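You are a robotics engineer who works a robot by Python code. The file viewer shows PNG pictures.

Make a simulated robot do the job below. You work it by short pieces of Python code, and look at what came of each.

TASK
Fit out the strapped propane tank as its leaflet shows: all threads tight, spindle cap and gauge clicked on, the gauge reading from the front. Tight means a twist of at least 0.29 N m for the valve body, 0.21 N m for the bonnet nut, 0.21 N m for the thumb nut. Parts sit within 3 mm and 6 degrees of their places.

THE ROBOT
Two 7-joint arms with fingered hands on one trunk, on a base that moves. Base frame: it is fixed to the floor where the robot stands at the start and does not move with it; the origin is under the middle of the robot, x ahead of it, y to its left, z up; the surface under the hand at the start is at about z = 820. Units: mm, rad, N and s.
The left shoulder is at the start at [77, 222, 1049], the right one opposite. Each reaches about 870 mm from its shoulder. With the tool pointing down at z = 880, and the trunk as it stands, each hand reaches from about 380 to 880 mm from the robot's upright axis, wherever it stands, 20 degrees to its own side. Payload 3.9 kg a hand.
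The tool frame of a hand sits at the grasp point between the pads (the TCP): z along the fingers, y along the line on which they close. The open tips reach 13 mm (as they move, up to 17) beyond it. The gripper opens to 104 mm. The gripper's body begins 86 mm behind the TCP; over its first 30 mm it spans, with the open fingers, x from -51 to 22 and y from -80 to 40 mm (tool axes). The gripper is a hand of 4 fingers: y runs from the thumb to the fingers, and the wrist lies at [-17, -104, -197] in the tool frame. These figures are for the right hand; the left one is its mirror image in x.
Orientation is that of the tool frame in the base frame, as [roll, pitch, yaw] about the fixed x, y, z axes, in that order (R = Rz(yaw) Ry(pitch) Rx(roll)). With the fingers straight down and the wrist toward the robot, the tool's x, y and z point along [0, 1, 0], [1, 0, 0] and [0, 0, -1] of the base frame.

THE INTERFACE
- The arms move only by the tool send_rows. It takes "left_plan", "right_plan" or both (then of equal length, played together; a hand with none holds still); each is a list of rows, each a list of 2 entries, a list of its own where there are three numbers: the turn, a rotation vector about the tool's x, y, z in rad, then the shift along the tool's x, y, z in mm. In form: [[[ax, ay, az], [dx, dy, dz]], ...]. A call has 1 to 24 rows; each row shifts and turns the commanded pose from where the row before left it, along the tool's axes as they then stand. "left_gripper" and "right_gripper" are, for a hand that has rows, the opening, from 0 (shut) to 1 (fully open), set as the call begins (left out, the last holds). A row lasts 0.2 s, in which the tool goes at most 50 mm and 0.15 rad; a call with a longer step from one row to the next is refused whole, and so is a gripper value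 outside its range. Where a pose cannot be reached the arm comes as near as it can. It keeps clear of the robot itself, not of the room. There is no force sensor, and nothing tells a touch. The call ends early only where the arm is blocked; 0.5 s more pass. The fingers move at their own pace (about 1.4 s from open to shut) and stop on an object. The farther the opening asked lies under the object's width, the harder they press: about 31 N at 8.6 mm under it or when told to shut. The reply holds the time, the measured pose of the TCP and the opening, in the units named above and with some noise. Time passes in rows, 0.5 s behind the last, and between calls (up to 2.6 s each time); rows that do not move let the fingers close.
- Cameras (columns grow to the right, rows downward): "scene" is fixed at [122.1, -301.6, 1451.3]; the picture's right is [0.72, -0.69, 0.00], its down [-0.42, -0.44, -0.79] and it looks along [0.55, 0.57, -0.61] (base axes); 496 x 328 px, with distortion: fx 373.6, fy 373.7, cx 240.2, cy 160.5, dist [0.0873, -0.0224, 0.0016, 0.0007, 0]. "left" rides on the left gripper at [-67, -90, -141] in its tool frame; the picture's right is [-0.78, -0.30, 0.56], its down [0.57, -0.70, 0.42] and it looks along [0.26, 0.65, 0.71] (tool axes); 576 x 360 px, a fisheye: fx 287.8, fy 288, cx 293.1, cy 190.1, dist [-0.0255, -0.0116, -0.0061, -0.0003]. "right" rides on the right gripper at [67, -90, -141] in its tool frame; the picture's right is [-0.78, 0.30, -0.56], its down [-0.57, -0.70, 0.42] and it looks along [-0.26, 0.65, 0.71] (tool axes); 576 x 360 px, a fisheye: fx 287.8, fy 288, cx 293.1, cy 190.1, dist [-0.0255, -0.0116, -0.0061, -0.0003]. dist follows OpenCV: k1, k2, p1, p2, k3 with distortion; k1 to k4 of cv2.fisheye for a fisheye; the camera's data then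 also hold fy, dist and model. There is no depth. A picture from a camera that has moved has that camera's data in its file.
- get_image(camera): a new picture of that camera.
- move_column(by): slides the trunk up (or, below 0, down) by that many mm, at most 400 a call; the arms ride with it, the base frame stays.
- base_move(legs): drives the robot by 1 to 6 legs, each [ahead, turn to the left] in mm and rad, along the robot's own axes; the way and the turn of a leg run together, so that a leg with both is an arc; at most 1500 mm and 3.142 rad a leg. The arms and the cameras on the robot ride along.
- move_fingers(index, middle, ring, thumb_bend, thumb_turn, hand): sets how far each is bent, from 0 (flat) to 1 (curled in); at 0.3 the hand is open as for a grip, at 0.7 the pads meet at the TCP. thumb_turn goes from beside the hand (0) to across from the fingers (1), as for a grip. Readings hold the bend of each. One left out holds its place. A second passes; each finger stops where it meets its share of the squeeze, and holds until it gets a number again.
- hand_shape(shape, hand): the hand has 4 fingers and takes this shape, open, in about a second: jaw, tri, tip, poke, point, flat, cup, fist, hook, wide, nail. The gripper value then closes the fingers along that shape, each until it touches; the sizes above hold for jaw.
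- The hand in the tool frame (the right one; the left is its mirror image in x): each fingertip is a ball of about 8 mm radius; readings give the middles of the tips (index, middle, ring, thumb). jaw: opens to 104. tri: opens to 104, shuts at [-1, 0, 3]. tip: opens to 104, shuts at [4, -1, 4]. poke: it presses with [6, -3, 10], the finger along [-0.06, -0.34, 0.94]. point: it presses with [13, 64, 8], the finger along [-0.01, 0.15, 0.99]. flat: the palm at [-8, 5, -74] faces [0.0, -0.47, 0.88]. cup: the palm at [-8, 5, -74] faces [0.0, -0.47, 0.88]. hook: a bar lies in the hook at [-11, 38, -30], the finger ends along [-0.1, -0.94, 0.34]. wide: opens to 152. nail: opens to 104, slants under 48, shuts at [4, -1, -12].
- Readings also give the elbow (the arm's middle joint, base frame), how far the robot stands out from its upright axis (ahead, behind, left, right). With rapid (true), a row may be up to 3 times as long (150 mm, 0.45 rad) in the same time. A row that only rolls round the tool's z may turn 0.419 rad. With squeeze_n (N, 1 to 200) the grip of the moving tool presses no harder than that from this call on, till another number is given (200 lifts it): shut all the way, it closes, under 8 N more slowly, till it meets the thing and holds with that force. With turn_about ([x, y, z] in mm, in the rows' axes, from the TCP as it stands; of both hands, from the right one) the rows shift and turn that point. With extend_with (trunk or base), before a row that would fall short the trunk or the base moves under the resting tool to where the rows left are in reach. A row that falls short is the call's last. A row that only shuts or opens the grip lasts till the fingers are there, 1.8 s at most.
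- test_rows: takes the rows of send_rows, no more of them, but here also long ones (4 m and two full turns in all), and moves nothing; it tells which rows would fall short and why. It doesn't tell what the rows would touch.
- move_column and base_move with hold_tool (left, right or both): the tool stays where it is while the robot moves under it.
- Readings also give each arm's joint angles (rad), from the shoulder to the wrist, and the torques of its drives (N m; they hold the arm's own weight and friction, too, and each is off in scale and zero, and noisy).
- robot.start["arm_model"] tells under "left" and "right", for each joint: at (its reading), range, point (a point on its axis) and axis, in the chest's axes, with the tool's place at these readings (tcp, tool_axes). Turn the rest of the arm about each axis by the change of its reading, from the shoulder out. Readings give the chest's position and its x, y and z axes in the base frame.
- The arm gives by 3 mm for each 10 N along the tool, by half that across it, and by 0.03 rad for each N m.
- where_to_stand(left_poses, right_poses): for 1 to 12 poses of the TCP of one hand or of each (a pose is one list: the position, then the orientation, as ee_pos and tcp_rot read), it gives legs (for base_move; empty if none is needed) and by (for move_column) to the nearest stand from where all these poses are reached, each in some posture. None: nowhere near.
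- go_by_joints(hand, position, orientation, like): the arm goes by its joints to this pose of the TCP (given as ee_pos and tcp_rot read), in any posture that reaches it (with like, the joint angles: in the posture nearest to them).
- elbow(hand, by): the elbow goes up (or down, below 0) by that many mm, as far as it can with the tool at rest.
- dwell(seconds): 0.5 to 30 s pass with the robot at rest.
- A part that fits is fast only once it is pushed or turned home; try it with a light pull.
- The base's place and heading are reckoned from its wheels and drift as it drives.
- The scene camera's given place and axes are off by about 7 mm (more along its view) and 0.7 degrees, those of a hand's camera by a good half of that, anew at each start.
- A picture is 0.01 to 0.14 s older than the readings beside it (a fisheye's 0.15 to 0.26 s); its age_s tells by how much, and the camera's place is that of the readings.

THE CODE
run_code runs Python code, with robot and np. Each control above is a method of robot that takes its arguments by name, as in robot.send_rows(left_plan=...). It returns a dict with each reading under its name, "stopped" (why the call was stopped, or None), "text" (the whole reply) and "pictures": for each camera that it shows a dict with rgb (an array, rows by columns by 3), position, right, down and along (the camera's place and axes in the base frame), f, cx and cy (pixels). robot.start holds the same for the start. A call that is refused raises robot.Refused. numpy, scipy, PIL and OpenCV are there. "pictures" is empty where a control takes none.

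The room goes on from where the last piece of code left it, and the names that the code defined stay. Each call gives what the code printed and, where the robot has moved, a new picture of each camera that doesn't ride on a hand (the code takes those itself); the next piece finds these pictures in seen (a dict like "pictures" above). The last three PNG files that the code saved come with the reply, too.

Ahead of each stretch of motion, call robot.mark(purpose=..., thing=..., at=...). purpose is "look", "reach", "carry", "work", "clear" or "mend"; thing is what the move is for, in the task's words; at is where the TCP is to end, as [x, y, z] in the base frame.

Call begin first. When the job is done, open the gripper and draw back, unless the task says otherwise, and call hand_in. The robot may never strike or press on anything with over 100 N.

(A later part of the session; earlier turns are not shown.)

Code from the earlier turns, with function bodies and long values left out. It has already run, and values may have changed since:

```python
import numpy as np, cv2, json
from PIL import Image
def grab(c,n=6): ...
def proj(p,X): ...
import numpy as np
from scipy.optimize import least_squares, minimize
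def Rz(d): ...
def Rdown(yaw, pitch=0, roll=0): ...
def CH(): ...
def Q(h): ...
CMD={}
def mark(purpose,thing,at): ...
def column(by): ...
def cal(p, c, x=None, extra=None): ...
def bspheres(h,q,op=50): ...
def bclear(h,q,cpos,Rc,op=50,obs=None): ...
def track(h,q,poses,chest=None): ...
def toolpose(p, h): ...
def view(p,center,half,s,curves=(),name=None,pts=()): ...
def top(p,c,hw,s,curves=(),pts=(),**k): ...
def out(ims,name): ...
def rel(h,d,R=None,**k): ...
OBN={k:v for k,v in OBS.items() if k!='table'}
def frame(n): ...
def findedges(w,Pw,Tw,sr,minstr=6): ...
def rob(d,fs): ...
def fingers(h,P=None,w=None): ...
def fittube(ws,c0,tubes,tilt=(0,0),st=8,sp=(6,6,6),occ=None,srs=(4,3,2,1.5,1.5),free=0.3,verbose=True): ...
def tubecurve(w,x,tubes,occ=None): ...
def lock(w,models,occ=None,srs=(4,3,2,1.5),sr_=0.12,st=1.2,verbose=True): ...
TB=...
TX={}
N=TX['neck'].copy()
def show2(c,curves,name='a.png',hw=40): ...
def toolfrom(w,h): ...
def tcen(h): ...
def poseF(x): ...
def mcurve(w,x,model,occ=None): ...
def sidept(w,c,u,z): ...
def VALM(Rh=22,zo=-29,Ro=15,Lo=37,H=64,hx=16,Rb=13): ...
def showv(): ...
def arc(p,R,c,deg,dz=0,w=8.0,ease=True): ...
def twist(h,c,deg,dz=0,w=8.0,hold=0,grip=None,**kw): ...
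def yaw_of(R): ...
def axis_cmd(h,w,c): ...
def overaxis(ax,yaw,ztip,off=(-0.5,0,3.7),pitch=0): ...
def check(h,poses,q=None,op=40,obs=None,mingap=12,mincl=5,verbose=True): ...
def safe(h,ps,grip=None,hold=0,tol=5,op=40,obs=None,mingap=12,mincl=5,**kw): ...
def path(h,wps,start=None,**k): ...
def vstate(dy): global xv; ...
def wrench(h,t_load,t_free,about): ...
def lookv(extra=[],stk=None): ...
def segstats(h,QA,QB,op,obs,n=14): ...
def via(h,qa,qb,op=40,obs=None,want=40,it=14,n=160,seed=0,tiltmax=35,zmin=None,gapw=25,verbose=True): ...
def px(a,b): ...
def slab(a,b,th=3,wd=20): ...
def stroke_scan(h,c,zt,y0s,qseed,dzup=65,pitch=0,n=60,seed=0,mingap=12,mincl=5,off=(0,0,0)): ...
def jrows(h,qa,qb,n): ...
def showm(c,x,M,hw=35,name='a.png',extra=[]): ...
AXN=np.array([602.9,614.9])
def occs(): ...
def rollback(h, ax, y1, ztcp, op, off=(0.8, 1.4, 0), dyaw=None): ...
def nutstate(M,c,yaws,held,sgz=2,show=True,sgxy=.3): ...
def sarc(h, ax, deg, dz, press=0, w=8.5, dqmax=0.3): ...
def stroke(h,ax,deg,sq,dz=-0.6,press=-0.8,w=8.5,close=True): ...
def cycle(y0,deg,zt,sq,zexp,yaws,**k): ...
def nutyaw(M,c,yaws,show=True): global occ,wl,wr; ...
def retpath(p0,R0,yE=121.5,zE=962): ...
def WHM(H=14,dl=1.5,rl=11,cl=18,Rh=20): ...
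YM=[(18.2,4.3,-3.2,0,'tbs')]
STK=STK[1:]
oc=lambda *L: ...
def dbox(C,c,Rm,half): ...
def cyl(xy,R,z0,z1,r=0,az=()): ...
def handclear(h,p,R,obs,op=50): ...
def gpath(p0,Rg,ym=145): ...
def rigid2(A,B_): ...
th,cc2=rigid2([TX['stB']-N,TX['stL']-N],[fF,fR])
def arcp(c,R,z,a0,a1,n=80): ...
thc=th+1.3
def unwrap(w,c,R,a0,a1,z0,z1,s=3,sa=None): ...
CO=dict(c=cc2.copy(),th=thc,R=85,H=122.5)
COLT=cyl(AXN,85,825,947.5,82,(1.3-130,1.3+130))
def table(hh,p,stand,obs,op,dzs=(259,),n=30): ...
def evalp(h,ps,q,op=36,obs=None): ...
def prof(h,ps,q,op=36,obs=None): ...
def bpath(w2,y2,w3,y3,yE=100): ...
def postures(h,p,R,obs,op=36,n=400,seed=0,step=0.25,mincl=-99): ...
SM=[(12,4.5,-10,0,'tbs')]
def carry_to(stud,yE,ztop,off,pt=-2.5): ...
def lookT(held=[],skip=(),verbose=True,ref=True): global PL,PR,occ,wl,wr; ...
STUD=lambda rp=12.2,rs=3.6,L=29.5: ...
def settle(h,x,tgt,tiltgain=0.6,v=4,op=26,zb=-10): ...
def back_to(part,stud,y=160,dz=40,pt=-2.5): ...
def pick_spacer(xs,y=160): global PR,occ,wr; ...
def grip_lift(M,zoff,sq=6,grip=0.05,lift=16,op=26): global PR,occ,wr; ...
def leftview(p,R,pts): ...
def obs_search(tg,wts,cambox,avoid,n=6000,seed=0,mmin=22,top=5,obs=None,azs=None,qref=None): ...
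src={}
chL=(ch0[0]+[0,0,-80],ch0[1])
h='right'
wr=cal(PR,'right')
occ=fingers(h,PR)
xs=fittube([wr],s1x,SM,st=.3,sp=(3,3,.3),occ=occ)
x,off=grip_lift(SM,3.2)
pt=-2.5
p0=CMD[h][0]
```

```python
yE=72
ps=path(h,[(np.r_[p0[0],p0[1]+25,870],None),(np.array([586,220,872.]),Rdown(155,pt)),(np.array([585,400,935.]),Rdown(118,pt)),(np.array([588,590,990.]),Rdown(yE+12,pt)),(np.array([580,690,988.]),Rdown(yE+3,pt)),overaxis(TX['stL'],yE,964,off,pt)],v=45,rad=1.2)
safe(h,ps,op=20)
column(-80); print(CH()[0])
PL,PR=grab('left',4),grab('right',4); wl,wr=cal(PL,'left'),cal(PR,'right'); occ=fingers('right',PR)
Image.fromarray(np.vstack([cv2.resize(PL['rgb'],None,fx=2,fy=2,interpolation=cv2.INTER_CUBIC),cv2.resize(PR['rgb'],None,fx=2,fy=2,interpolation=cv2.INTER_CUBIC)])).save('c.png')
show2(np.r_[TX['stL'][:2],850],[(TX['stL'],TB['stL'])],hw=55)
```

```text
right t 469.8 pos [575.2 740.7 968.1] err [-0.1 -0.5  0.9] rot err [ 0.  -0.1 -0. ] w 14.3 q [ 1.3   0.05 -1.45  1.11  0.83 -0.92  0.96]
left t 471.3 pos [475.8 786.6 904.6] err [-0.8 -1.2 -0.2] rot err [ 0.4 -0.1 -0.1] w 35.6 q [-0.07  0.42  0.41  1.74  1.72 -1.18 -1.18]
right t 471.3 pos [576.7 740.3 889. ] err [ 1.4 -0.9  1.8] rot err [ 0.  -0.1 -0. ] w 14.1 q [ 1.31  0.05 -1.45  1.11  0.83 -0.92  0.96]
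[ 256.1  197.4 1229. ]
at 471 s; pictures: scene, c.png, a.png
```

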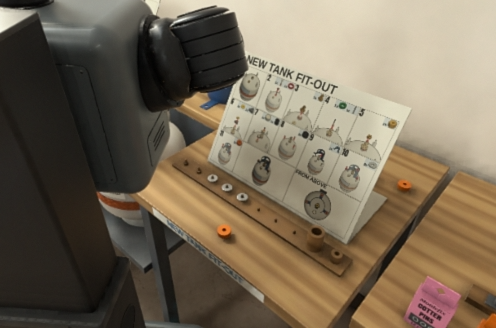

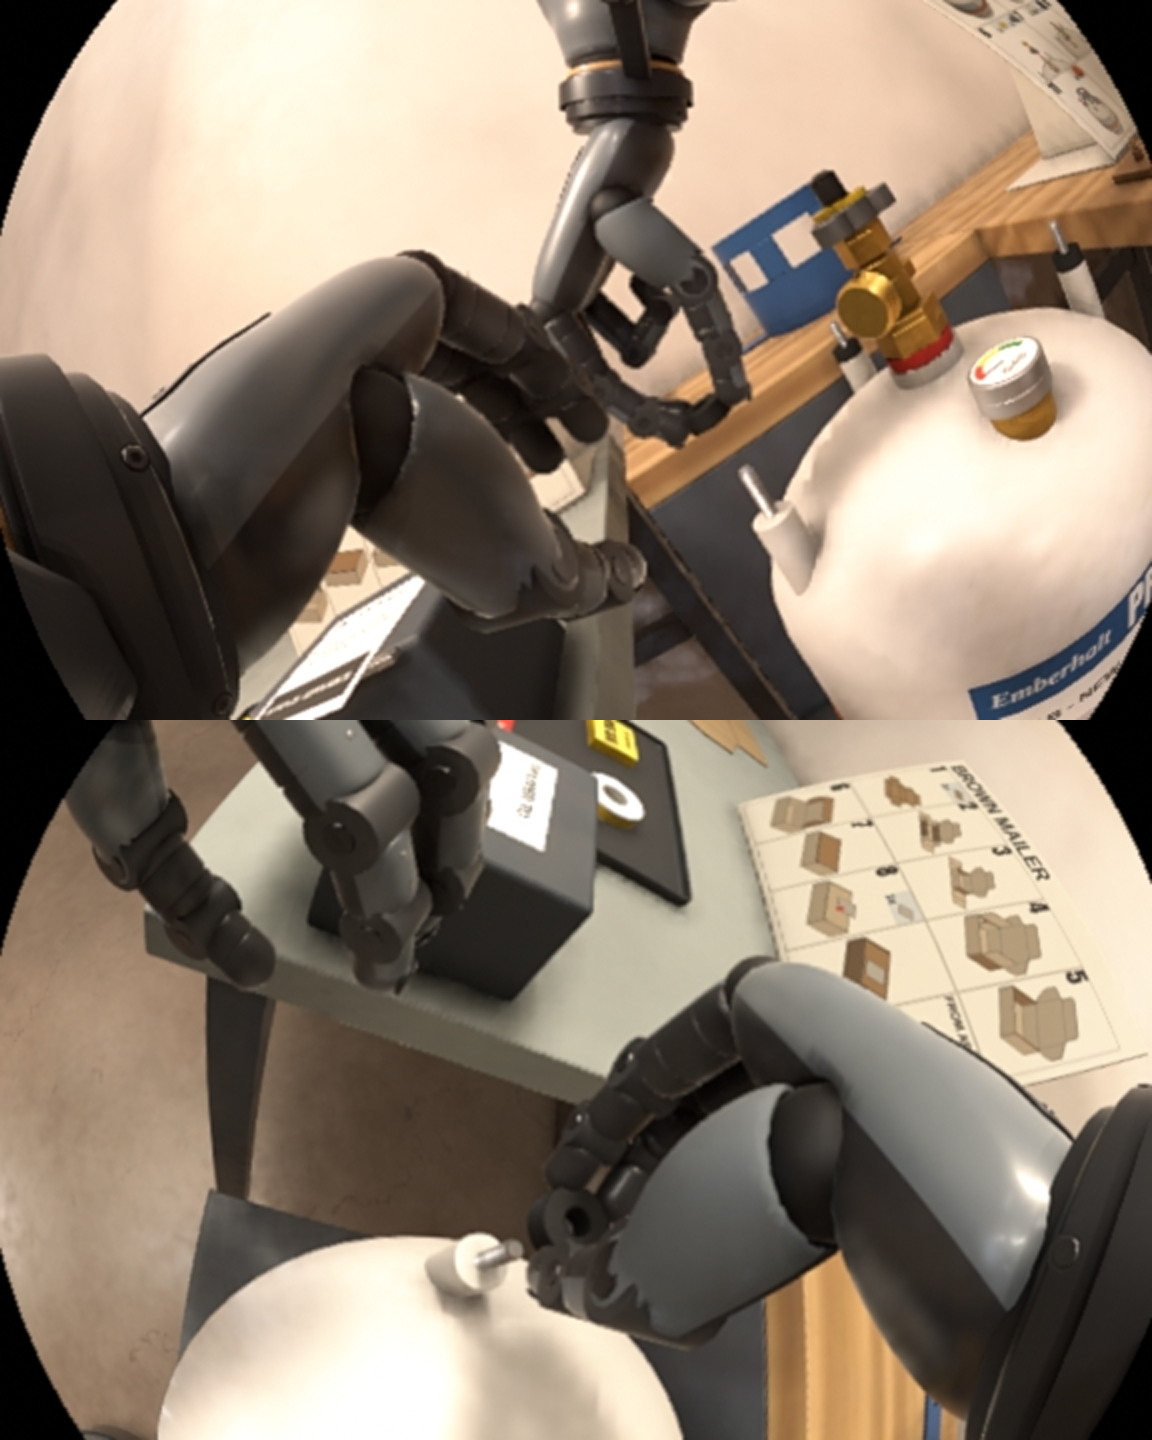

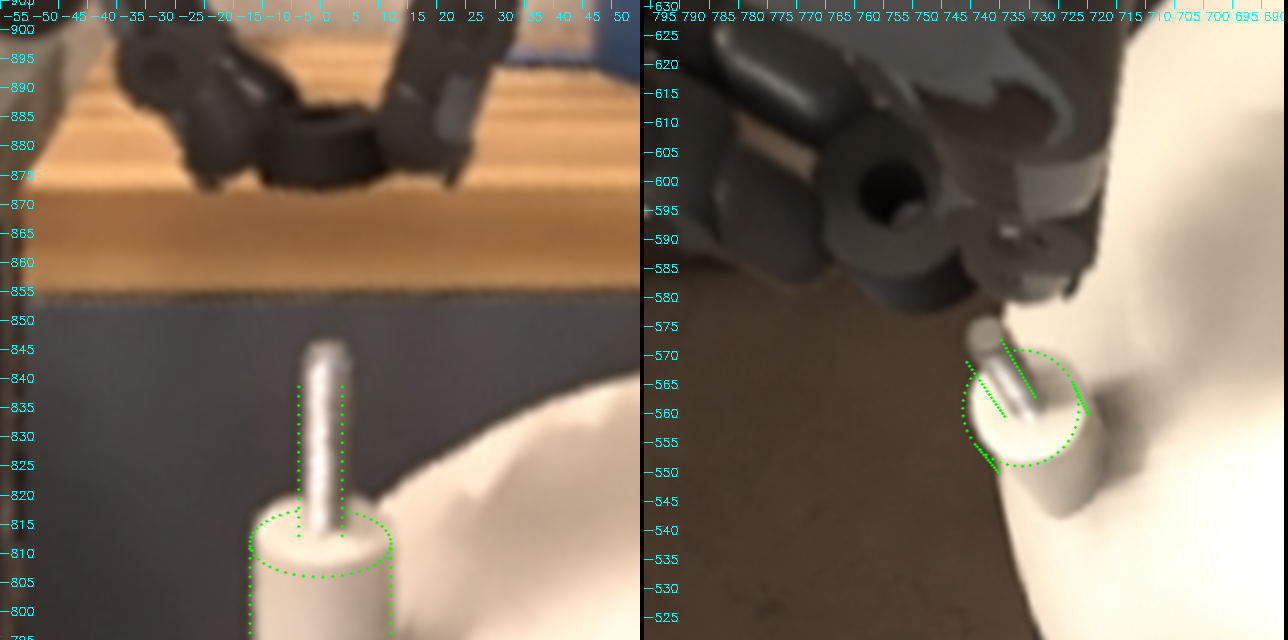

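```python
def lookT2(held=[],skip=(),verbose=True,extra=[],stl=2.0,srl=0.3,rh='right'):
    global wl,wr,occ,PL,PR
    robot.get_image(camera='left'); PL,PR=grab('left',4),grab('right',4); wl,wr=cal(PL,'left'),cal(PR,'right')
    occ=fingers(rh,PR if rh=='right' else PL)
    M=[(TX[n],TB[n]) for n in TB if n!='neck' and n not in skip]+[(N,STK),(np.r_[AXN,925.4],YM)]+extra
    L=held; o2=(np.vstack([occ[0]]+[a for a,b in L]),np.r_[occ[1],[b for a,b in L]])
    wl=lock(wl,M,o2,srs=(5,4,3,2,1.5),sr_=srl,st=stl,verbose=verbose); wr=lock(wr,M,o2,srs=(6,4,3,2,1.5),st=2,sr_=.2,verbose=verbose)
lookT2()
t,R_=toolfrom(wr,h); x=fittube([wl,wr],t+R_@off,SM,st=5,sp=(3,3,3),occ=occ,free=.05); print(R_.T@(x[:3]-t))
show2(np.r_[TX['stL'][:2],850],[(TX['stL'],TB['stL']),(x,SM)],hw=55)
M=[(TX[n],TB[n]) for n in TB if n!='neck']+[(N,STK),(np.r_[AXN,925.4],YM)]
view(wl,(450,170),120,5,[np.vstack([tubecurve(wl,c,t_) for c,t_ in M])],name='b.png');
```

```text
lock [-0.18 -0.1  -0.12  0.93  1.79  0.43] inl 498/743
lock [ 0.06 -0.01  0.01 -0.66 -1.26  0.92] inl 91/739
fit c [577.22 742.52 882.72] tilt [ 0.4 -0.2] dR 0.00 inl ['46/69', '39/49']
[-1.73639016  0.44948609  4.17969794]
at 471 s; pictures: a.png, b.png
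```

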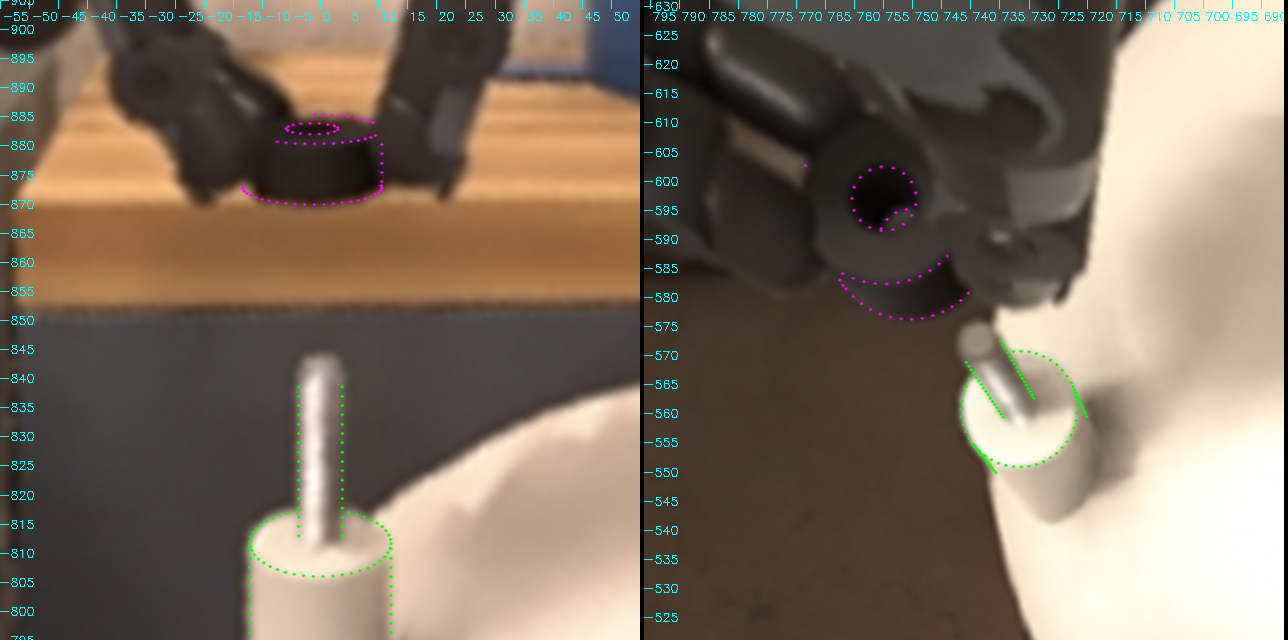

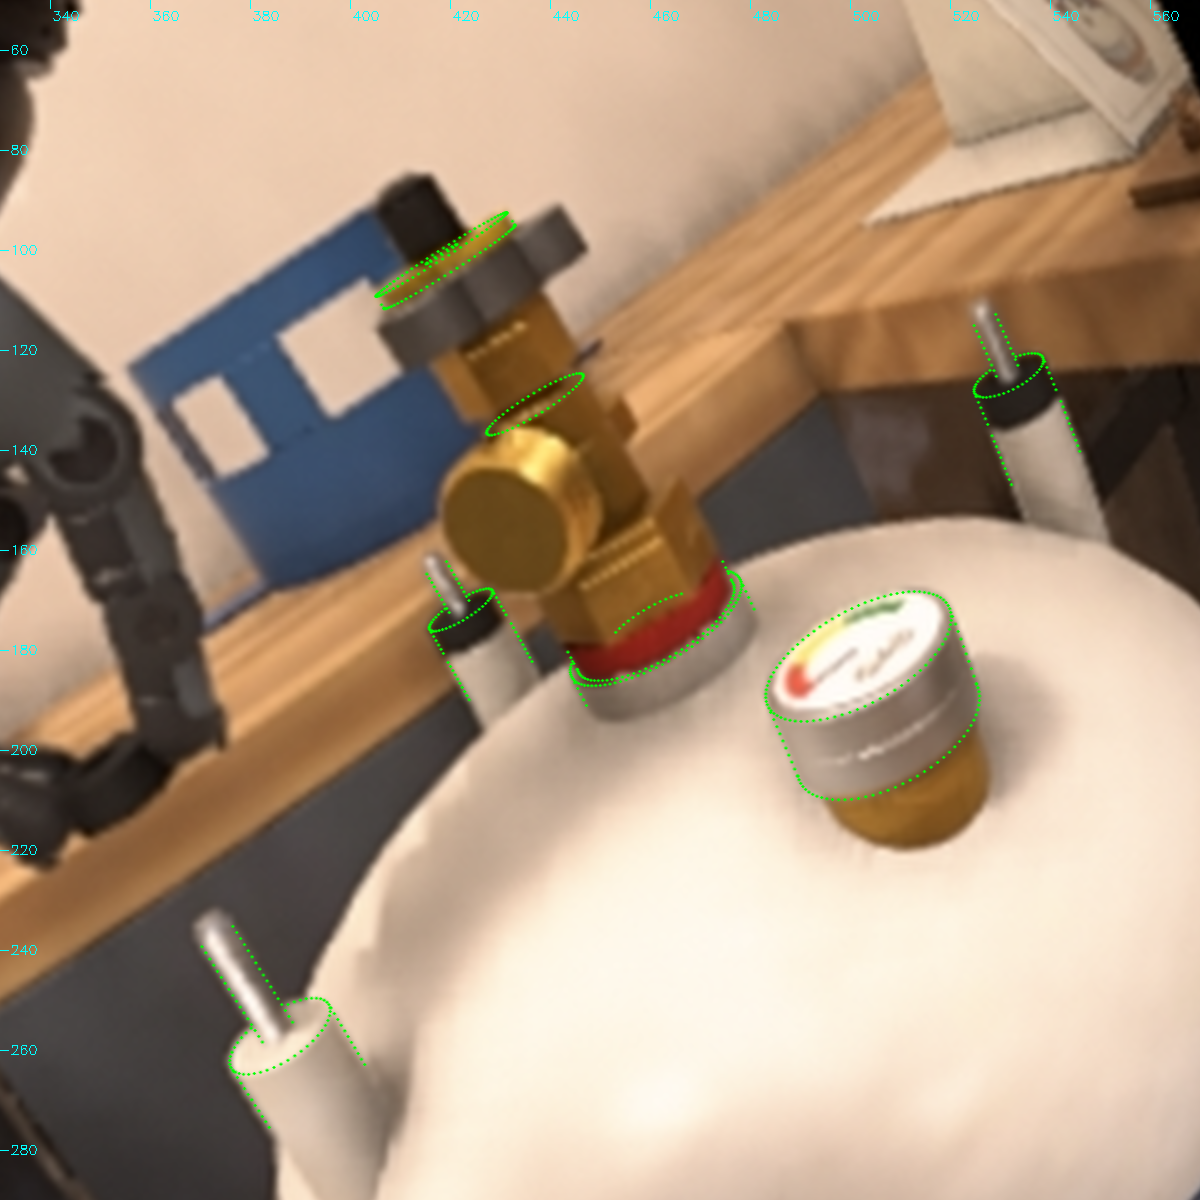

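```python
settle(h,x,np.r_[TX['stL'][:2],859],v=6,op=20)
lookT2()
t,R_=toolfrom(wr,h); x=fittube([wl,wr],t+R_@[-1.7,.45,4.2],SM,st=5,sp=(3,3,3),occ=occ,free=.05); print(R_.T@(x[:3]-t))
show2(np.r_[TX['stL'][:2],845],[(TX['stL'],TB['stL']),(x,SM)],hw=35)
```

```text
right t 472.8 pos [574.6 738.8 863.8] err [ 0.5 -1.   0.3] rot err [ 0.1  0.2 -0. ] w 14.1 q [ 1.27  0.03 -1.48  1.06  0.8  -0.88  0.97]
lock [-0.05 -0.11 -0.05  0.93  0.52  0.63] inl 490/743
lock [ 0.01 -0.04  0.01 -1.16 -0.21 -0.11] inl 71/735
fit c [575.41 739.92 860.25] tilt [0.4 0.9] dR 0.00 inl ['47/66', '32/48']
[-1.63105278  0.29794899  3.84545214]
at 473 s; pictures: scene, a.png
```

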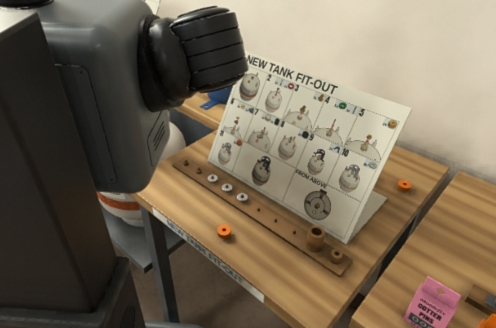

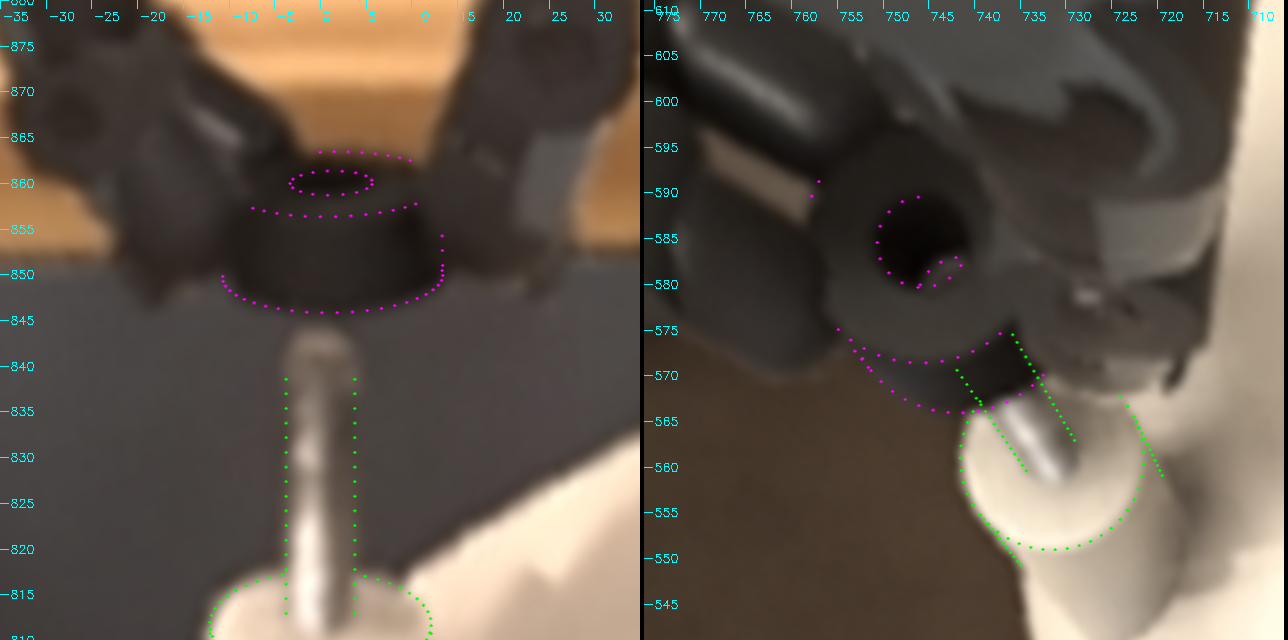

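```python
p0=CMD[h][0].copy()
safe(h,path(h,[(p0+[0.5,1.3,-5.5],None,3)]),hold=1,op=20)
lookT2()
t,R_=toolfrom(wr,h); x=fittube([wl,wr],t+R_@[-1.7,.35,4.0],SM,st=5,sp=(3,3,3),occ=occ,free=.05); print(R_.T@(x[:3]-t))
show2(np.r_[TX['stL'][:2],840],[(TX['stL'],TB['stL']),(x,SM)],hw=35)
```

```text
right t 473.5 pos [575.1 740.6 860.3] err [ 0.5 -0.5  2.3] rot err [ 0.1  0.2 -0. ] w 14.1 q [ 1.27  0.01 -1.48  1.04  0.81 -0.87  0.96]
lock [-0.07 -0.09 -0.05  1.03  0.33  0.65] inl 474/743
lock [ 0.06 -0.06  0.04 -1.41 -1.09 -0.81] inl 63/736
fit c [574.96 740.5  856.45] tilt [0.3 1.1] dR -0.00 inl ['52/65', '33/57']
[-0.97511316 -0.56579621  2.22583208]
at 474 s; pictures: scene, a.png
```

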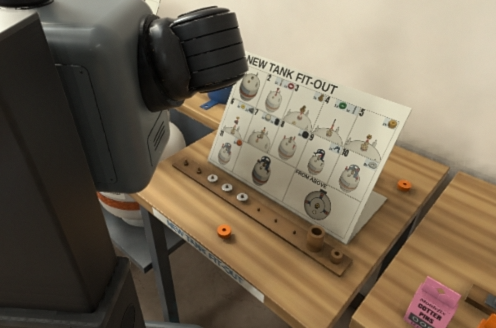

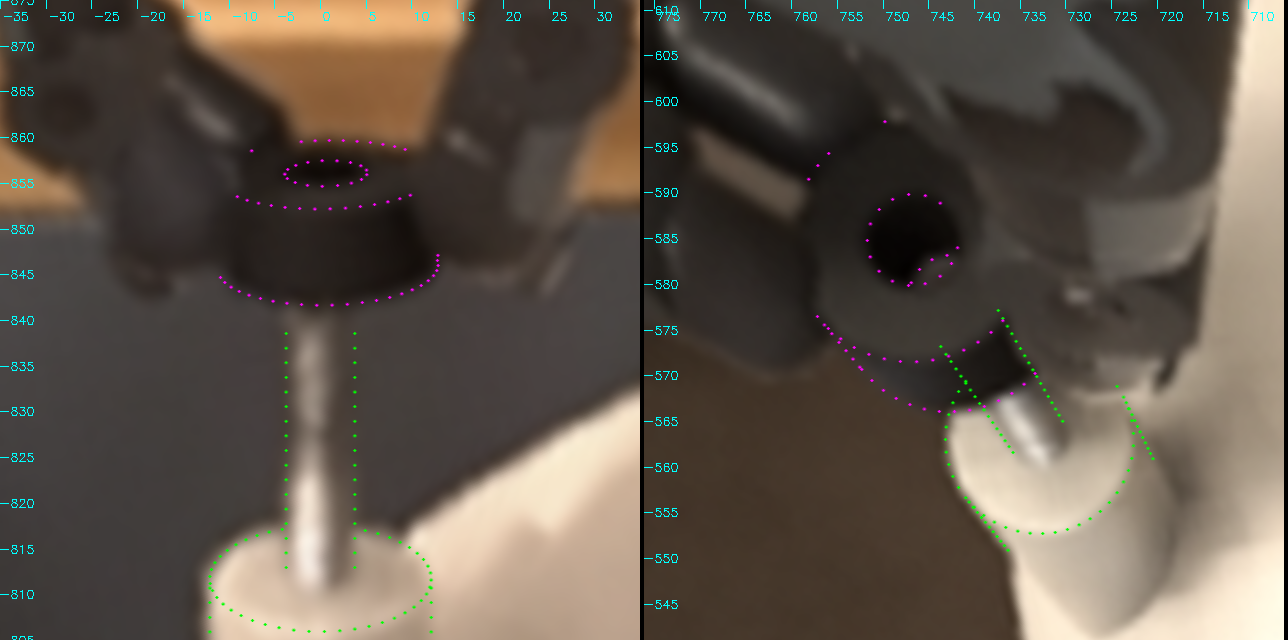

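```python
p0=CMD[h][0].copy()
safe(h,path(h,[(p0+[0.9,0.7,-3],None,3),(p0+[0.9,0.7,-11],None,3)],ease=False),hold=1,op=20); print(tcen(h))
lookT2()
t,R_=toolfrom(wr,h); x=fittube([wl,wr],t+R_@[-1.5,.2,3.5],SM,st=5,sp=(3,3,3),occ=occ,free=.05); print(R_.T@(x[:3]-t))
show2(np.r_[TX['stL'][:2],835],[(TX['stL'],TB['stL']),(x,SM)],hw=35)
```

```text
right t 474.6 pos [576.6 740.3 847.3] err [ 1.1 -1.5  0.3] rot err [ 0.1  0.2 -0. ] w 14.1 q [ 1.25 -0.01 -1.49  1.    0.8  -0.85  0.96]
(array([-2.7, -1.1]), 17.9, array([4.1, 3.6, 1.9]))
lock [-0.06 -0.1  -0.12  1.26  0.46  0.7 ] inl 479/743
lock [ 0.03  0.01  0.01  0.15 -0.63  0.09] inl 43/713
fit c [576.86 741.18 845.19] tilt [0. 1.] dR -0.00 inl ['51/62', '35/43']
[-1.51035754  0.18734799  3.58168411]
at 475 s; pictures: scene, a.png
```

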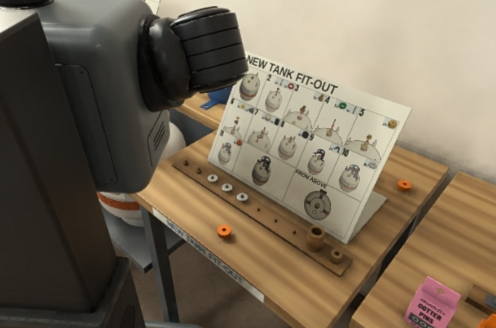

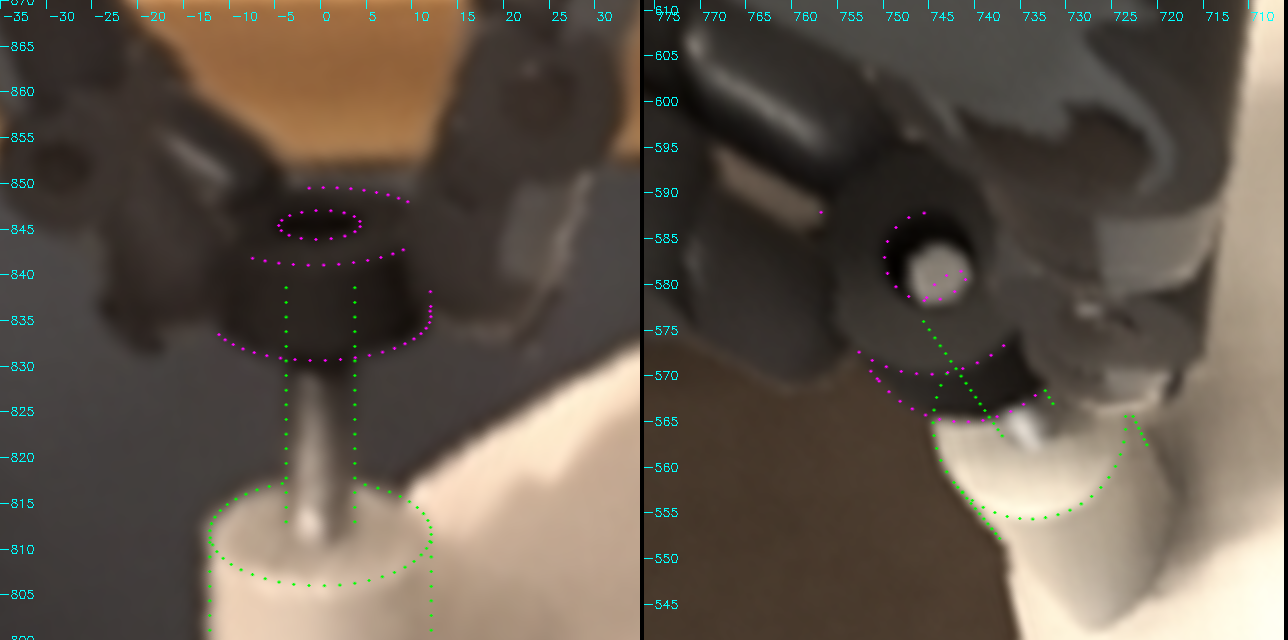

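```python
p0=CMD[h][0].copy()
safe(h,path(h,[(p0+[-0.6,0,-23.2],None,6)]),hold=1,op=20); print(tcen(h))
TB['stL']=list(TB['stB'])
lookT2(skip=('stL',))
t,R_=toolfrom(wr,h); x=fittube([wl],np.r_[TX['stL'][:2],823],SM,st=2,sp=(.3,2,2),occ=occ,free=.05)
show2(np.r_[TX['stL'][:2],825],[(TX['stL'],TB['stL']),(x,SM)],hw=35)
```

```text
right t 476.3 pos [575.  742.7 826. ] err [0.1 0.9 2.2] rot err [0.2 0.1 0. ] w 15.2 q [ 1.28 -0.04 -1.62  0.93  0.86 -0.75  1.01]
(array([-2.1, -1.6]), 17.9, array([3.7, 2.5, 2.9]))
lock [-0.08 -0.11 -0.11  0.77  0.4   0.46] inl 435/645
lock [0. 0. 0. 0. 0. 0.] inl 0/645
fit c [576.04 740.82 821.86] tilt [ 0.2 -0.1] dR -0.00 inl ['39/63']
at 476 s; pictures: scene, a.png
```

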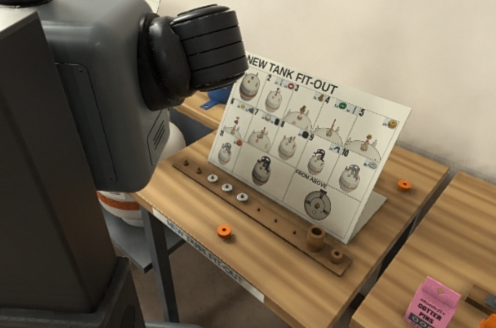

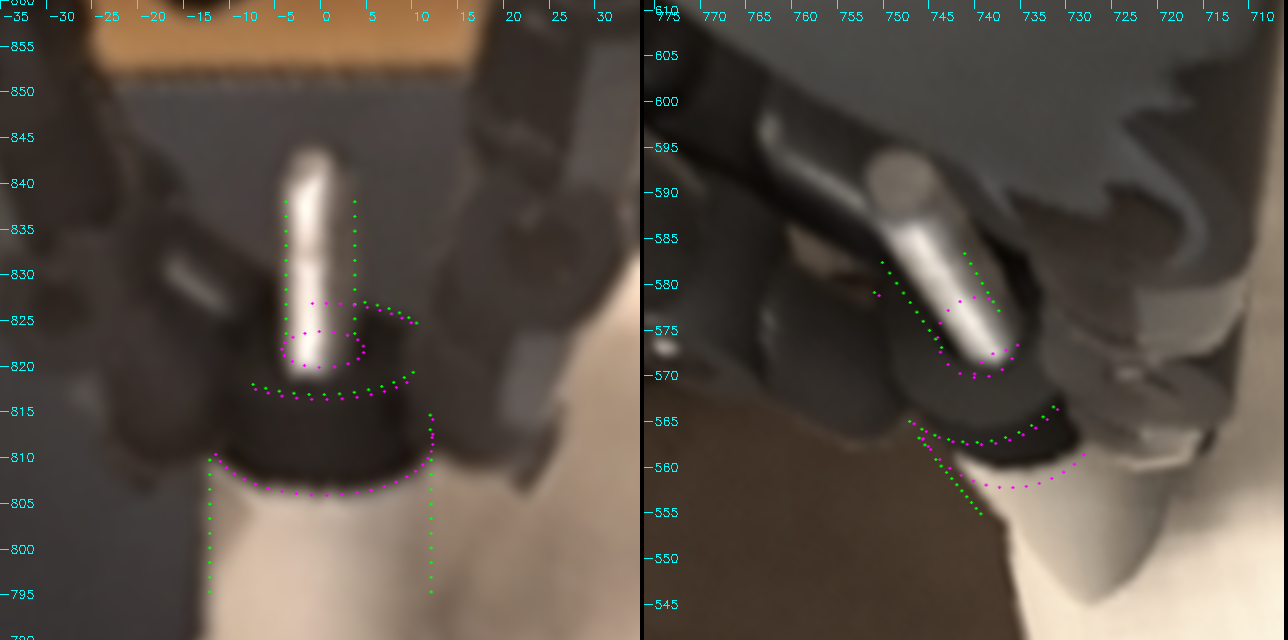

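```python
print(CO,cc2,thc,COLT)
def cpose(c,az,z,pitch,R=83.5):
    a=np.radians(az); Rt=Rdown(az+180,pitch); return np.array([c[0]+R*np.cos(a),c[1]+R*np.sin(a),z])-Rt@np.array([-1,0,3.5]),Rt
OB0={k:v for k,v in OBN.items() if k!='collar'}
for th in (-15,-24,-32):
  for pc in (5,15,25):
    p0,R0=CMD[h]; azp=thc+360+th; azq=1.3+th
    ps=path(h,[(p0+[0,0,35],None,18),(p0+[5,15,120],None),(np.array([720,690,1000.]),Rdown(30,pc/2)),cpose(cc2,azp,985,pc),cpose(cc2,azp,929,pc)],v=45,rad=1.2)
    e1=evalp(h,ps,Q(h),op=36,obs=OB0)
    wp=[cpose(cc2,azp,1075,pc)]+[cpose(np.array(cc2[:2])+(AXN[:2]-np.array(cc2[:2]))*t,azp+(azq+360-azp)*t,1075,pc) for t in np.linspace(.1,1,10)]+[cpose(AXN,azq,932,pc)]
    p2=path(h,wp,start=ps[-1],v=30,w=0.1)
    e2=evalp(h,p2,e1['q'],op=10,obs=OB0)
    f=lambda e:'e %.3f lim %.2f cl %d dq %.2f q4 %.2f gap %d %s'%(e['e'],e['lim'],e['cl'],e['dq'],e['q4'],e['gap'],e['q'].round(2))
    print(th,pc,f(e1)); print('       ',f(e2))
```

```text
{'c': array([962.65531492, 545.18039957]), 'th': np.float64(-175.7963871927338), 'R': 85, 'H': 122.5} [962.65531492 545.18039957] -175.7963871927338 (array([602.9 , 614.9 , 886.25]), None, array([  85.  ,   82.  ,   61.25, -128.7 ,  131.3 ]))
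-15 5 e 0.000 lim 0.36 cl 30 dq 0.13 q4 0.93 gap 54 [ 1.31  0.45 -1.47  1.16  0.78 -1.52  1.96]
        e 0.001 lim 0.31 cl 34 dq 0.17 q4 0.87 gap 204 [ 1.32  0.32 -1.1   0.87  2.02 -1.48 -1.52]
-15 15 e 0.000 lim 0.36 cl 30 dq 0.14 q4 0.93 gap 54 [ 1.3   0.41 -1.54  1.17  0.63 -1.58  2.04]
        e 0.001 lim 0.26 cl 35 dq 0.28 q4 0.57 gap 209 [ 1.36  0.23 -1.11  0.57  2.21 -1.58 -1.71]
-15 25 e 0.000 lim 0.30 cl 30 dq 0.16 q4 0.94 gap 54 [ 1.29  0.36 -1.6   1.13  0.49 -1.64  2.11]
        e 0.077 lim 0.03 cl 33 dq 0.21 q4 0.33 gap 213 [ 1.44  0.17 -2.54  0.37  0.57  1.66  0.91]
-24 5 e 0.000 lim 0.36 cl 30 dq 0.13 q4 0.90 gap 54 [ 1.35  0.29 -1.47  0.9   0.84 -1.56  1.99]
        e 0.000 lim 0.25 cl 34 dq 0.16 q4 0.94 gap 208 [ 1.25  0.48 -1.12  1.16  2.01 -1.32 -1.31]
-24 15 e 0.000 lim 0.32 cl 30 dq 0.15 q4 0.87 gap 54 [ 1.34  0.23 -1.54  0.87  0.71 -1.61  2.06]
        e 0.001 lim 0.20 cl 30 dq 0.27 q4 0.91 gap 214 [ 1.26  0.48 -1.16  1.02  2.25 -1.33 -1.48]
-24 25 e 0.000 lim 0.27 cl 30 dq 0.16 q4 0.79 gap 54 [ 1.32  0.15 -1.61  0.79  0.59 -1.65  2.1 ]
        e 0.001 lim 0.15 cl 24 dq 0.19 q4 0.76 gap 216 [ 1.53  0.37 -2.36  0.76  0.45  1.39  0.9 ]
-32 5 e 0.001 lim 0.35 cl 30 dq 0.20 q4 0.39 gap 54 [ 1.41  0.01 -1.53  0.39  0.96 -1.5   1.93]
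        e 0.001 lim 0.20 cl 31 dq 0.21 q4 0.50 gap 212 [ 1.19  0.59 -1.11  1.36  1.96 -1.19 -1.13]
-32 15 e 0.011 lim 0.30 cl 30 dq 0.63 q4 0.33 gap 54 [ 1.52 -0.1  -2.26  0.37  1.55 -1.42  2.04]
        e 0.001 lim 0.12 cl 27 dq 0.26 q4 0.37 gap 217 [ 1.56  0.59 -2.09  1.1   0.06  1.02  1.13]
-32 25 e 0.064 lim 0.15 cl 30 dq 0.66 q4 0.33 gap 54 [ 1.55 -0.12 -2.42  0.47  1.56 -1.48  2.16]
        e 0.040 lim 0.03 cl 10 dq 2.35 q4 0.06 gap 218 [ 0.76  0.01 -0.05  1.18  1.25 -1.8  -1.32]
at 476 s; pictures: none, as the robot has not moved
```

```python
th=-24; pc=12; azp=thc+360+th; azq=1.3+th
p0,R0=CMD[h]
ps=path(h,[(p0+[0,0,35],None,18),(p0+[5,15,125],None),(np.array([720,690,1005.]),Rdown(30,pc/2)),cpose(cc2,azp,985,pc),cpose(cc2,azp,972,pc)+(15,)],v=45,rad=1.2)
ok,_=check(h,ps,op=36); assert ok
mark('clear','spacer',p0+[0,0,35])
rel(h,[0,0,0],grip=0.335,verbose=False); print(tcen(h))
mark('reach','collar',ps[-1][0])
safe(h,ps,hold=1,op=36)
PL,PR=grab('left',4),grab('right',4); wl,wr=cal(PL,'left'),cal(PR,'right'); occ=fingers('right',PR)
Image.fromarray(np.vstack([cv2.resize(PL['rgb'],None,fx=2,fy=2,interpolation=cv2.INTER_CUBIC),cv2.resize(PR['rgb'],None,fx=2,fy=2,interpolation=cv2.INTER_CUBIC)])).save('c.png')
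```

```text
OK  e 0.000 lim 0.33(j6) cl 25@18 gap 54 dq 0.14 q4min 0.93 q6min 0.76 [ 1.39  0.32 -1.48  0.98  0.77 -1.66  2.02] 
(array([-1.2,  0.5]), 26.5, array([3.8, 2.8, 2. ]))
right t 481.9 pos [883.9 575.  976. ] err [0.2 0.4 0.6] rot err [-0.1 -0.2 -0.2] w 34.7 q [ 1.39  0.32 -1.47  1.    0.76 -1.67  2.02]
at 482 s; pictures: scene, c.png
```

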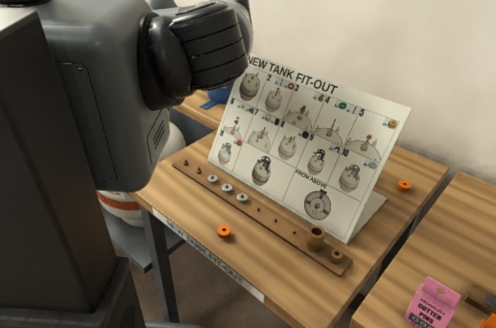

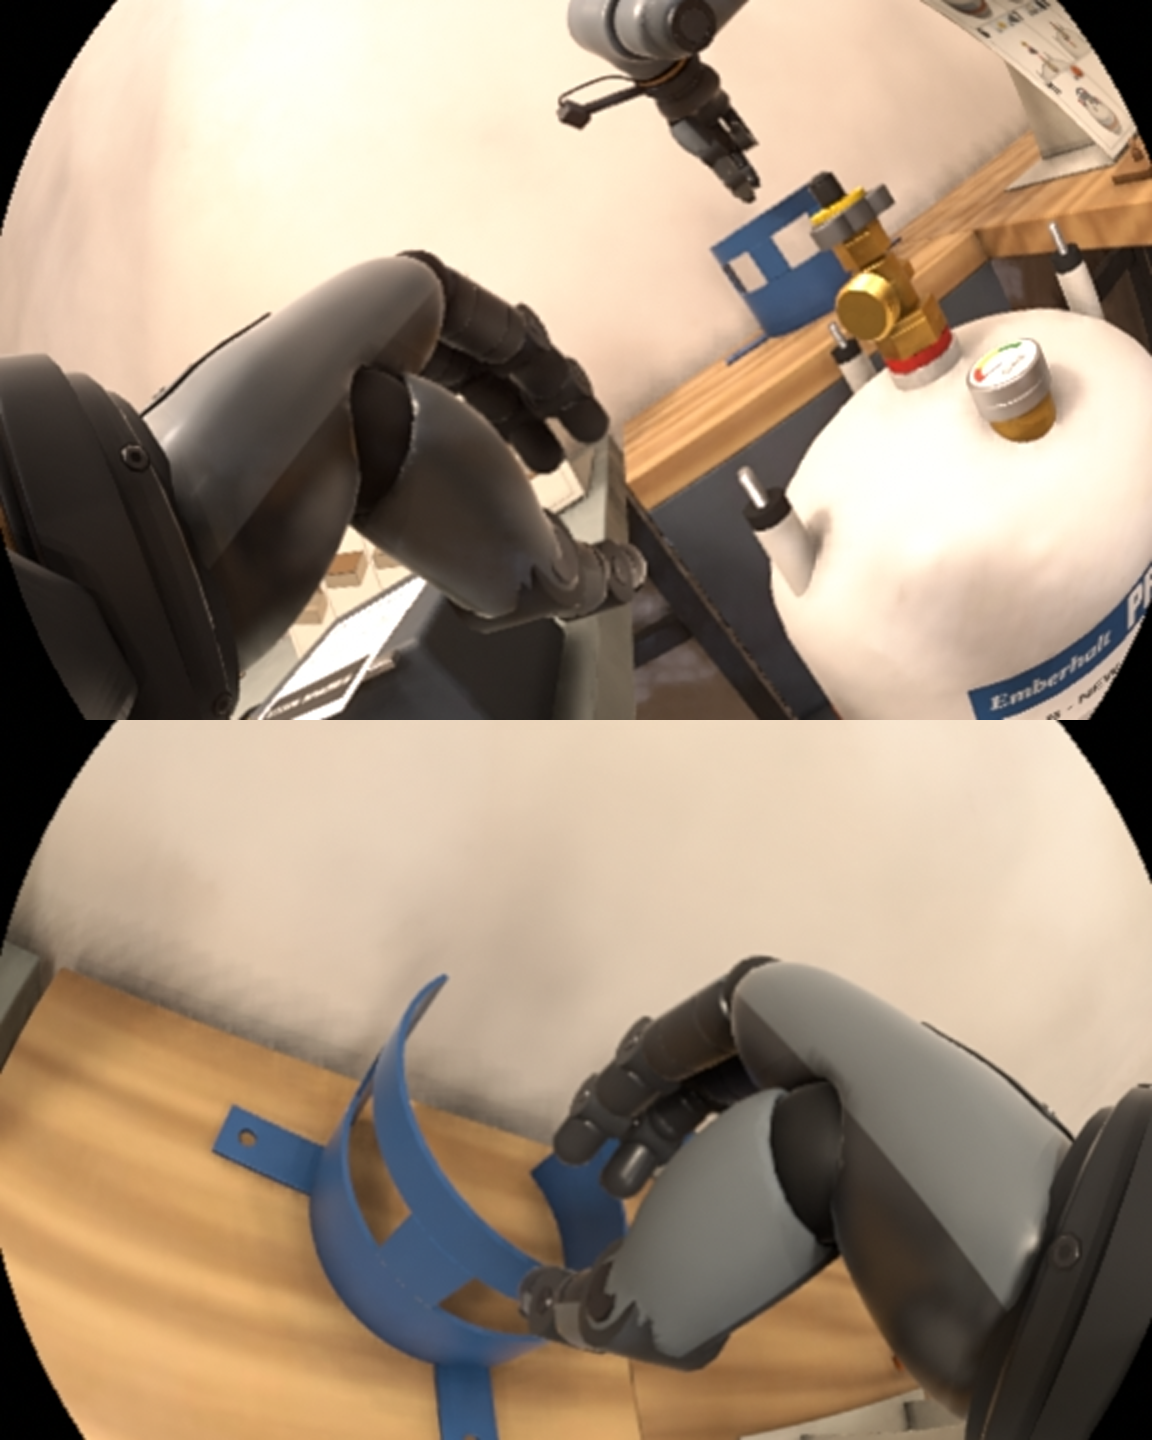

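```python
CP=dict(R=85.,t=3.,H=122.5,ha=130.,z0=58.,z1=98.,a0=28.,a1=52.,a2=108.,fw=14.,ft=3.,Lf=142.,Lh=128.,rh=4.5,fa=100.5)
def col_in(Y,c,eps=0.15):
    rho=np.hypot(Y[...,0],Y[...,1]); a=np.abs(np.degrees(np.arctan2(Y[...,1],Y[...,0]))); z=Y[...,2]; e=np.degrees(eps/c['R'])
    w=(rho<c['R']-eps)&(rho>c['R']-c['t']+eps)&(z>eps)&(z<c['H']-eps)&(a<c['ha']-e)
    w&=~((z>c['z0']-eps)&(z<c['z1']+eps)&((a<c['a0']+e)|((a>c['a1']-e)&(a<c['a2']+e))))
    for f in (0,c['fa'],-c['fa']):
        u=Y[...,0]*np.cos(np.radians(f))+Y[...,1]*np.sin(np.radians(f)); v=-Y[...,0]*np.sin(np.radians(f))+Y[...,1]*np.cos(np.radians(f))
        w|=(u>c['R']-c['t'])&(u<c['Lf']-eps)&(np.abs(v)<c['fw']-eps)&(z>eps)&(z<c['ft']-eps)&(np.hypot(u-c['Lh'],v)>c['rh']+eps)
    return w
def col_edges(c,camaz=None):
    # fixed numbers of points, so that the shape can be fitted too
    P=[];T=[];K=[]
    def arc_(r,z,a,b,n,k):
        t=np.radians(np.linspace(a,b,n+2)[1:-1]); P.append(np.c_[r*np.cos(t),r*np.sin(t),0*t+z]);T.append(np.c_[-np.sin(t),np.cos(t),0*t]);K.extend([k]*n)
    def line(a,b,n,k):
        a=np.array(a,float);b=np.array(b,float); t=np.linspace(0,1,n+2)[1:-1,None]; P.append(a+(b-a)*t);T.append(np.tile((b-a)/np.linalg.norm(b-a),(n,1)));K.extend([k]*n)
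    pol=lambda r,a,z:[r*np.cos(np.radians(a)),r*np.sin(np.radians(a)),z]
    for r in (c['R'],c['R']-c['t']):
        arc_(r,c['H'],-c['ha'],c['ha'],110,'top'); arc_(r,0,-c['ha'],c['ha'],110,'bot')
        for a,b in ((-c['a0'],c['a0']),(c['a1'],c['a2']),(-c['a2'],-c['a1'])):
            for z in (c['z0'],c['z1']): arc_(r,z,a,b,24,'win')
            for a_ in (a,b): line(pol(r,a_,c['z0']),pol(r,a_,c['z1']),12,'win')
        for s in (-1,1): line(pol(r,s*c['ha'],0),pol(r,s*c['ha'],c['H']),36,'end')
    for i,f in enumerate((0,c['fa'],-c['fa'])):
        Rf=Rz(f)
        for z in (0,c['ft']):
            for s in (-1,1): line(Rf@[c['R'],s*c['fw'],z],Rf@[c['Lf'],s*c['fw'],z],24,'foot%d'%i)
            line(Rf@[c['Lf'],-c['fw'],z],Rf@[c['Lf'],c['fw'],z],14,'foot%d'%i)
            t=np.linspace(0,2*np.pi,20,endpoint=False); P.append(np.c_[c['Lh']+c['rh']*np.cos(t),c['rh']*np.sin(t),0*t+z]@Rf.T);T.append(np.c_[-np.sin(t),np.cos(t),0*t]@Rf.T);K.extend(['hole%d'%i]*20)
    if camaz is not None:
        for a in camaz: line(pol(c['R'],a,0),pol(c['R'],a,c['H']),36,'sil')
    return np.vstack(P),np.vstack(T),np.array(K)
def col_vis(w,x,c,occ=None):
    F=poseF(x); cam=(w['position']-x[:3])@F; a=np.degrees(np.arctan2(cam[1],cam[0])); b=np.degrees(np.arccos(min(1,c['R']/np.hypot(cam[0],cam[1])))); caz=[a-b,a+b]
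    P,T,K=col_edges(c,caz); d=cam-P; d/=np.linalg.norm(d,axis=1)[:,None]
    vis=~col_in(P[:,None]+d[:,None]*np.r_[np.arange(.4,12,.4),np.arange(12,290,1.2)][:,None],c).any(1)
    # keep only edges that border the background or another part of the collar (not creases)
    nn=np.cross(d,T); nn/=np.linalg.norm(nn,axis=1)[:,None]+1e-9; ss=np.arange(-7,7.1,.35)[:,None]
    s1=col_in((P+nn*.5)[:,None]+d[:,None]*ss,c,0).any(1); s2=col_in((P-nn*.5)[:,None]+d[:,None]*ss,c,0).any(1); vis&=(s1!=s2)
    if occ is not None:
        Pw=x[:3]+P@F.T; dw=d@F.T; L=np.linalg.norm(w['position']-Pw,axis=1)
        for cc,rr in zip(*occ):
            t=np.clip(((cc-Pw)*dw).sum(1),0,L); vis&=np.linalg.norm(Pw+dw*t[:,None]-cc,axis=1)>rr
    uv=proj(w,x[:3]+P@F.T); vis&=(uv[:,0]>6)&(uv[:,0]<570)&(uv[:,1]>6)&(uv[:,1]<354)
    return vis,caz
def col_curve(w,x,c=None,occ=None):
    c=c or CP; vis,caz=col_vis(w,x,c,occ); return (x[:3]+col_edges(c,caz)[0]@poseF(x).T)[vis]
def fitcol(ws,x0,sg=(5,5,5,3,3,3),occs=None,srs=(5,4,3,2,1.5),shape={},wts=None,verbose=True,c0=None):
    c0=dict(c0 or CP); ks=list(shape); x0=np.r_[x0,[c0[k] for k in ks]].astype(float); sg=np.r_[sg,[shape[k] for k in ks]]; x=x0.copy(); occs=occs or [None]*len(ws); wts=wts or [1]*len(ws)
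    cof=lambda x:{**c0,**dict(zip(ks,x[6:]))}
    for sr in srs:
        D=[]
        for w,o in zip(ws,occs):
            vis,caz=col_vis(w,x[:6],cof(x),o); P,T,K=col_edges(cof(x),caz); F=poseF(x[:6]); D.append((w,vis,caz,K[vis])+findedges(w,x[:3]+P[vis]@F.T,T[vis]@F.T,sr))
        rs=lambda x:[((proj(w,x[:3]+col_edges(cof(x),caz)[0][vis]@poseF(x[:6]).T)-u)*nn).sum(1) for w,vis,caz,K,u,nn,wt in D]
        x=least_squares(lambda x:np.concatenate([(x-x0)/sg]+[rob(d,sr/3)*a[6]*g for d,a,g in zip(rs(x),D,wts)]),x,max_nfev=12).x
    if verbose: print('collar',x[:6].round(2),dict(zip(ks,x[6:].round(2).tolist())),['%d/%d'%(((np.abs(d)<.6)&(a[6]>0)).sum(),len(d)) for d,a in zip(rs(x),D)])
    return x[:6],cof(x)
def handocc(hh,P):
    t,R=toolpose(P,hh); s=1 if hh=='right' else -1; o=fingers(hh,P)
    ex=np.array([[0,-28,-45],[-5,-20,-70],[-5,10,-80],[-10,30,-65],[-10,-20,-105],[-15,-45,-135],[-30,25,-50]])*[s,1,1]
    return np.vstack([o[0],t+ex@R.T]),np.r_[o[1]+1.5,20,26,28,24,34,40,14]
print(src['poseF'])
occR=handocc('right',PR)
xc=np.r_[cc2,820,0,0,thc]
VOCC=(np.array([[602.9,614.9,z] for z in (830,850,870,890,917,935)]+[[588,634,870],[520.4,612.4,815]]),np.array([27,27,25,24,33,13,23,26.]))
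ims=[view(wr,(200,210),150,4,[col_curve(wr,xc,CP,occR)]),view(wl,(400,130),60,10,[col_curve(wl,xc,CP,VOCC)])]; out(ims,'a.png')
```

```text
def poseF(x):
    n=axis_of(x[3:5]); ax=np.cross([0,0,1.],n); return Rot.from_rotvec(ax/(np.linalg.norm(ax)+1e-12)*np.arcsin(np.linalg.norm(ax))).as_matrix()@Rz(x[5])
at 482 s; pictures: none, as the robot has not moved
```

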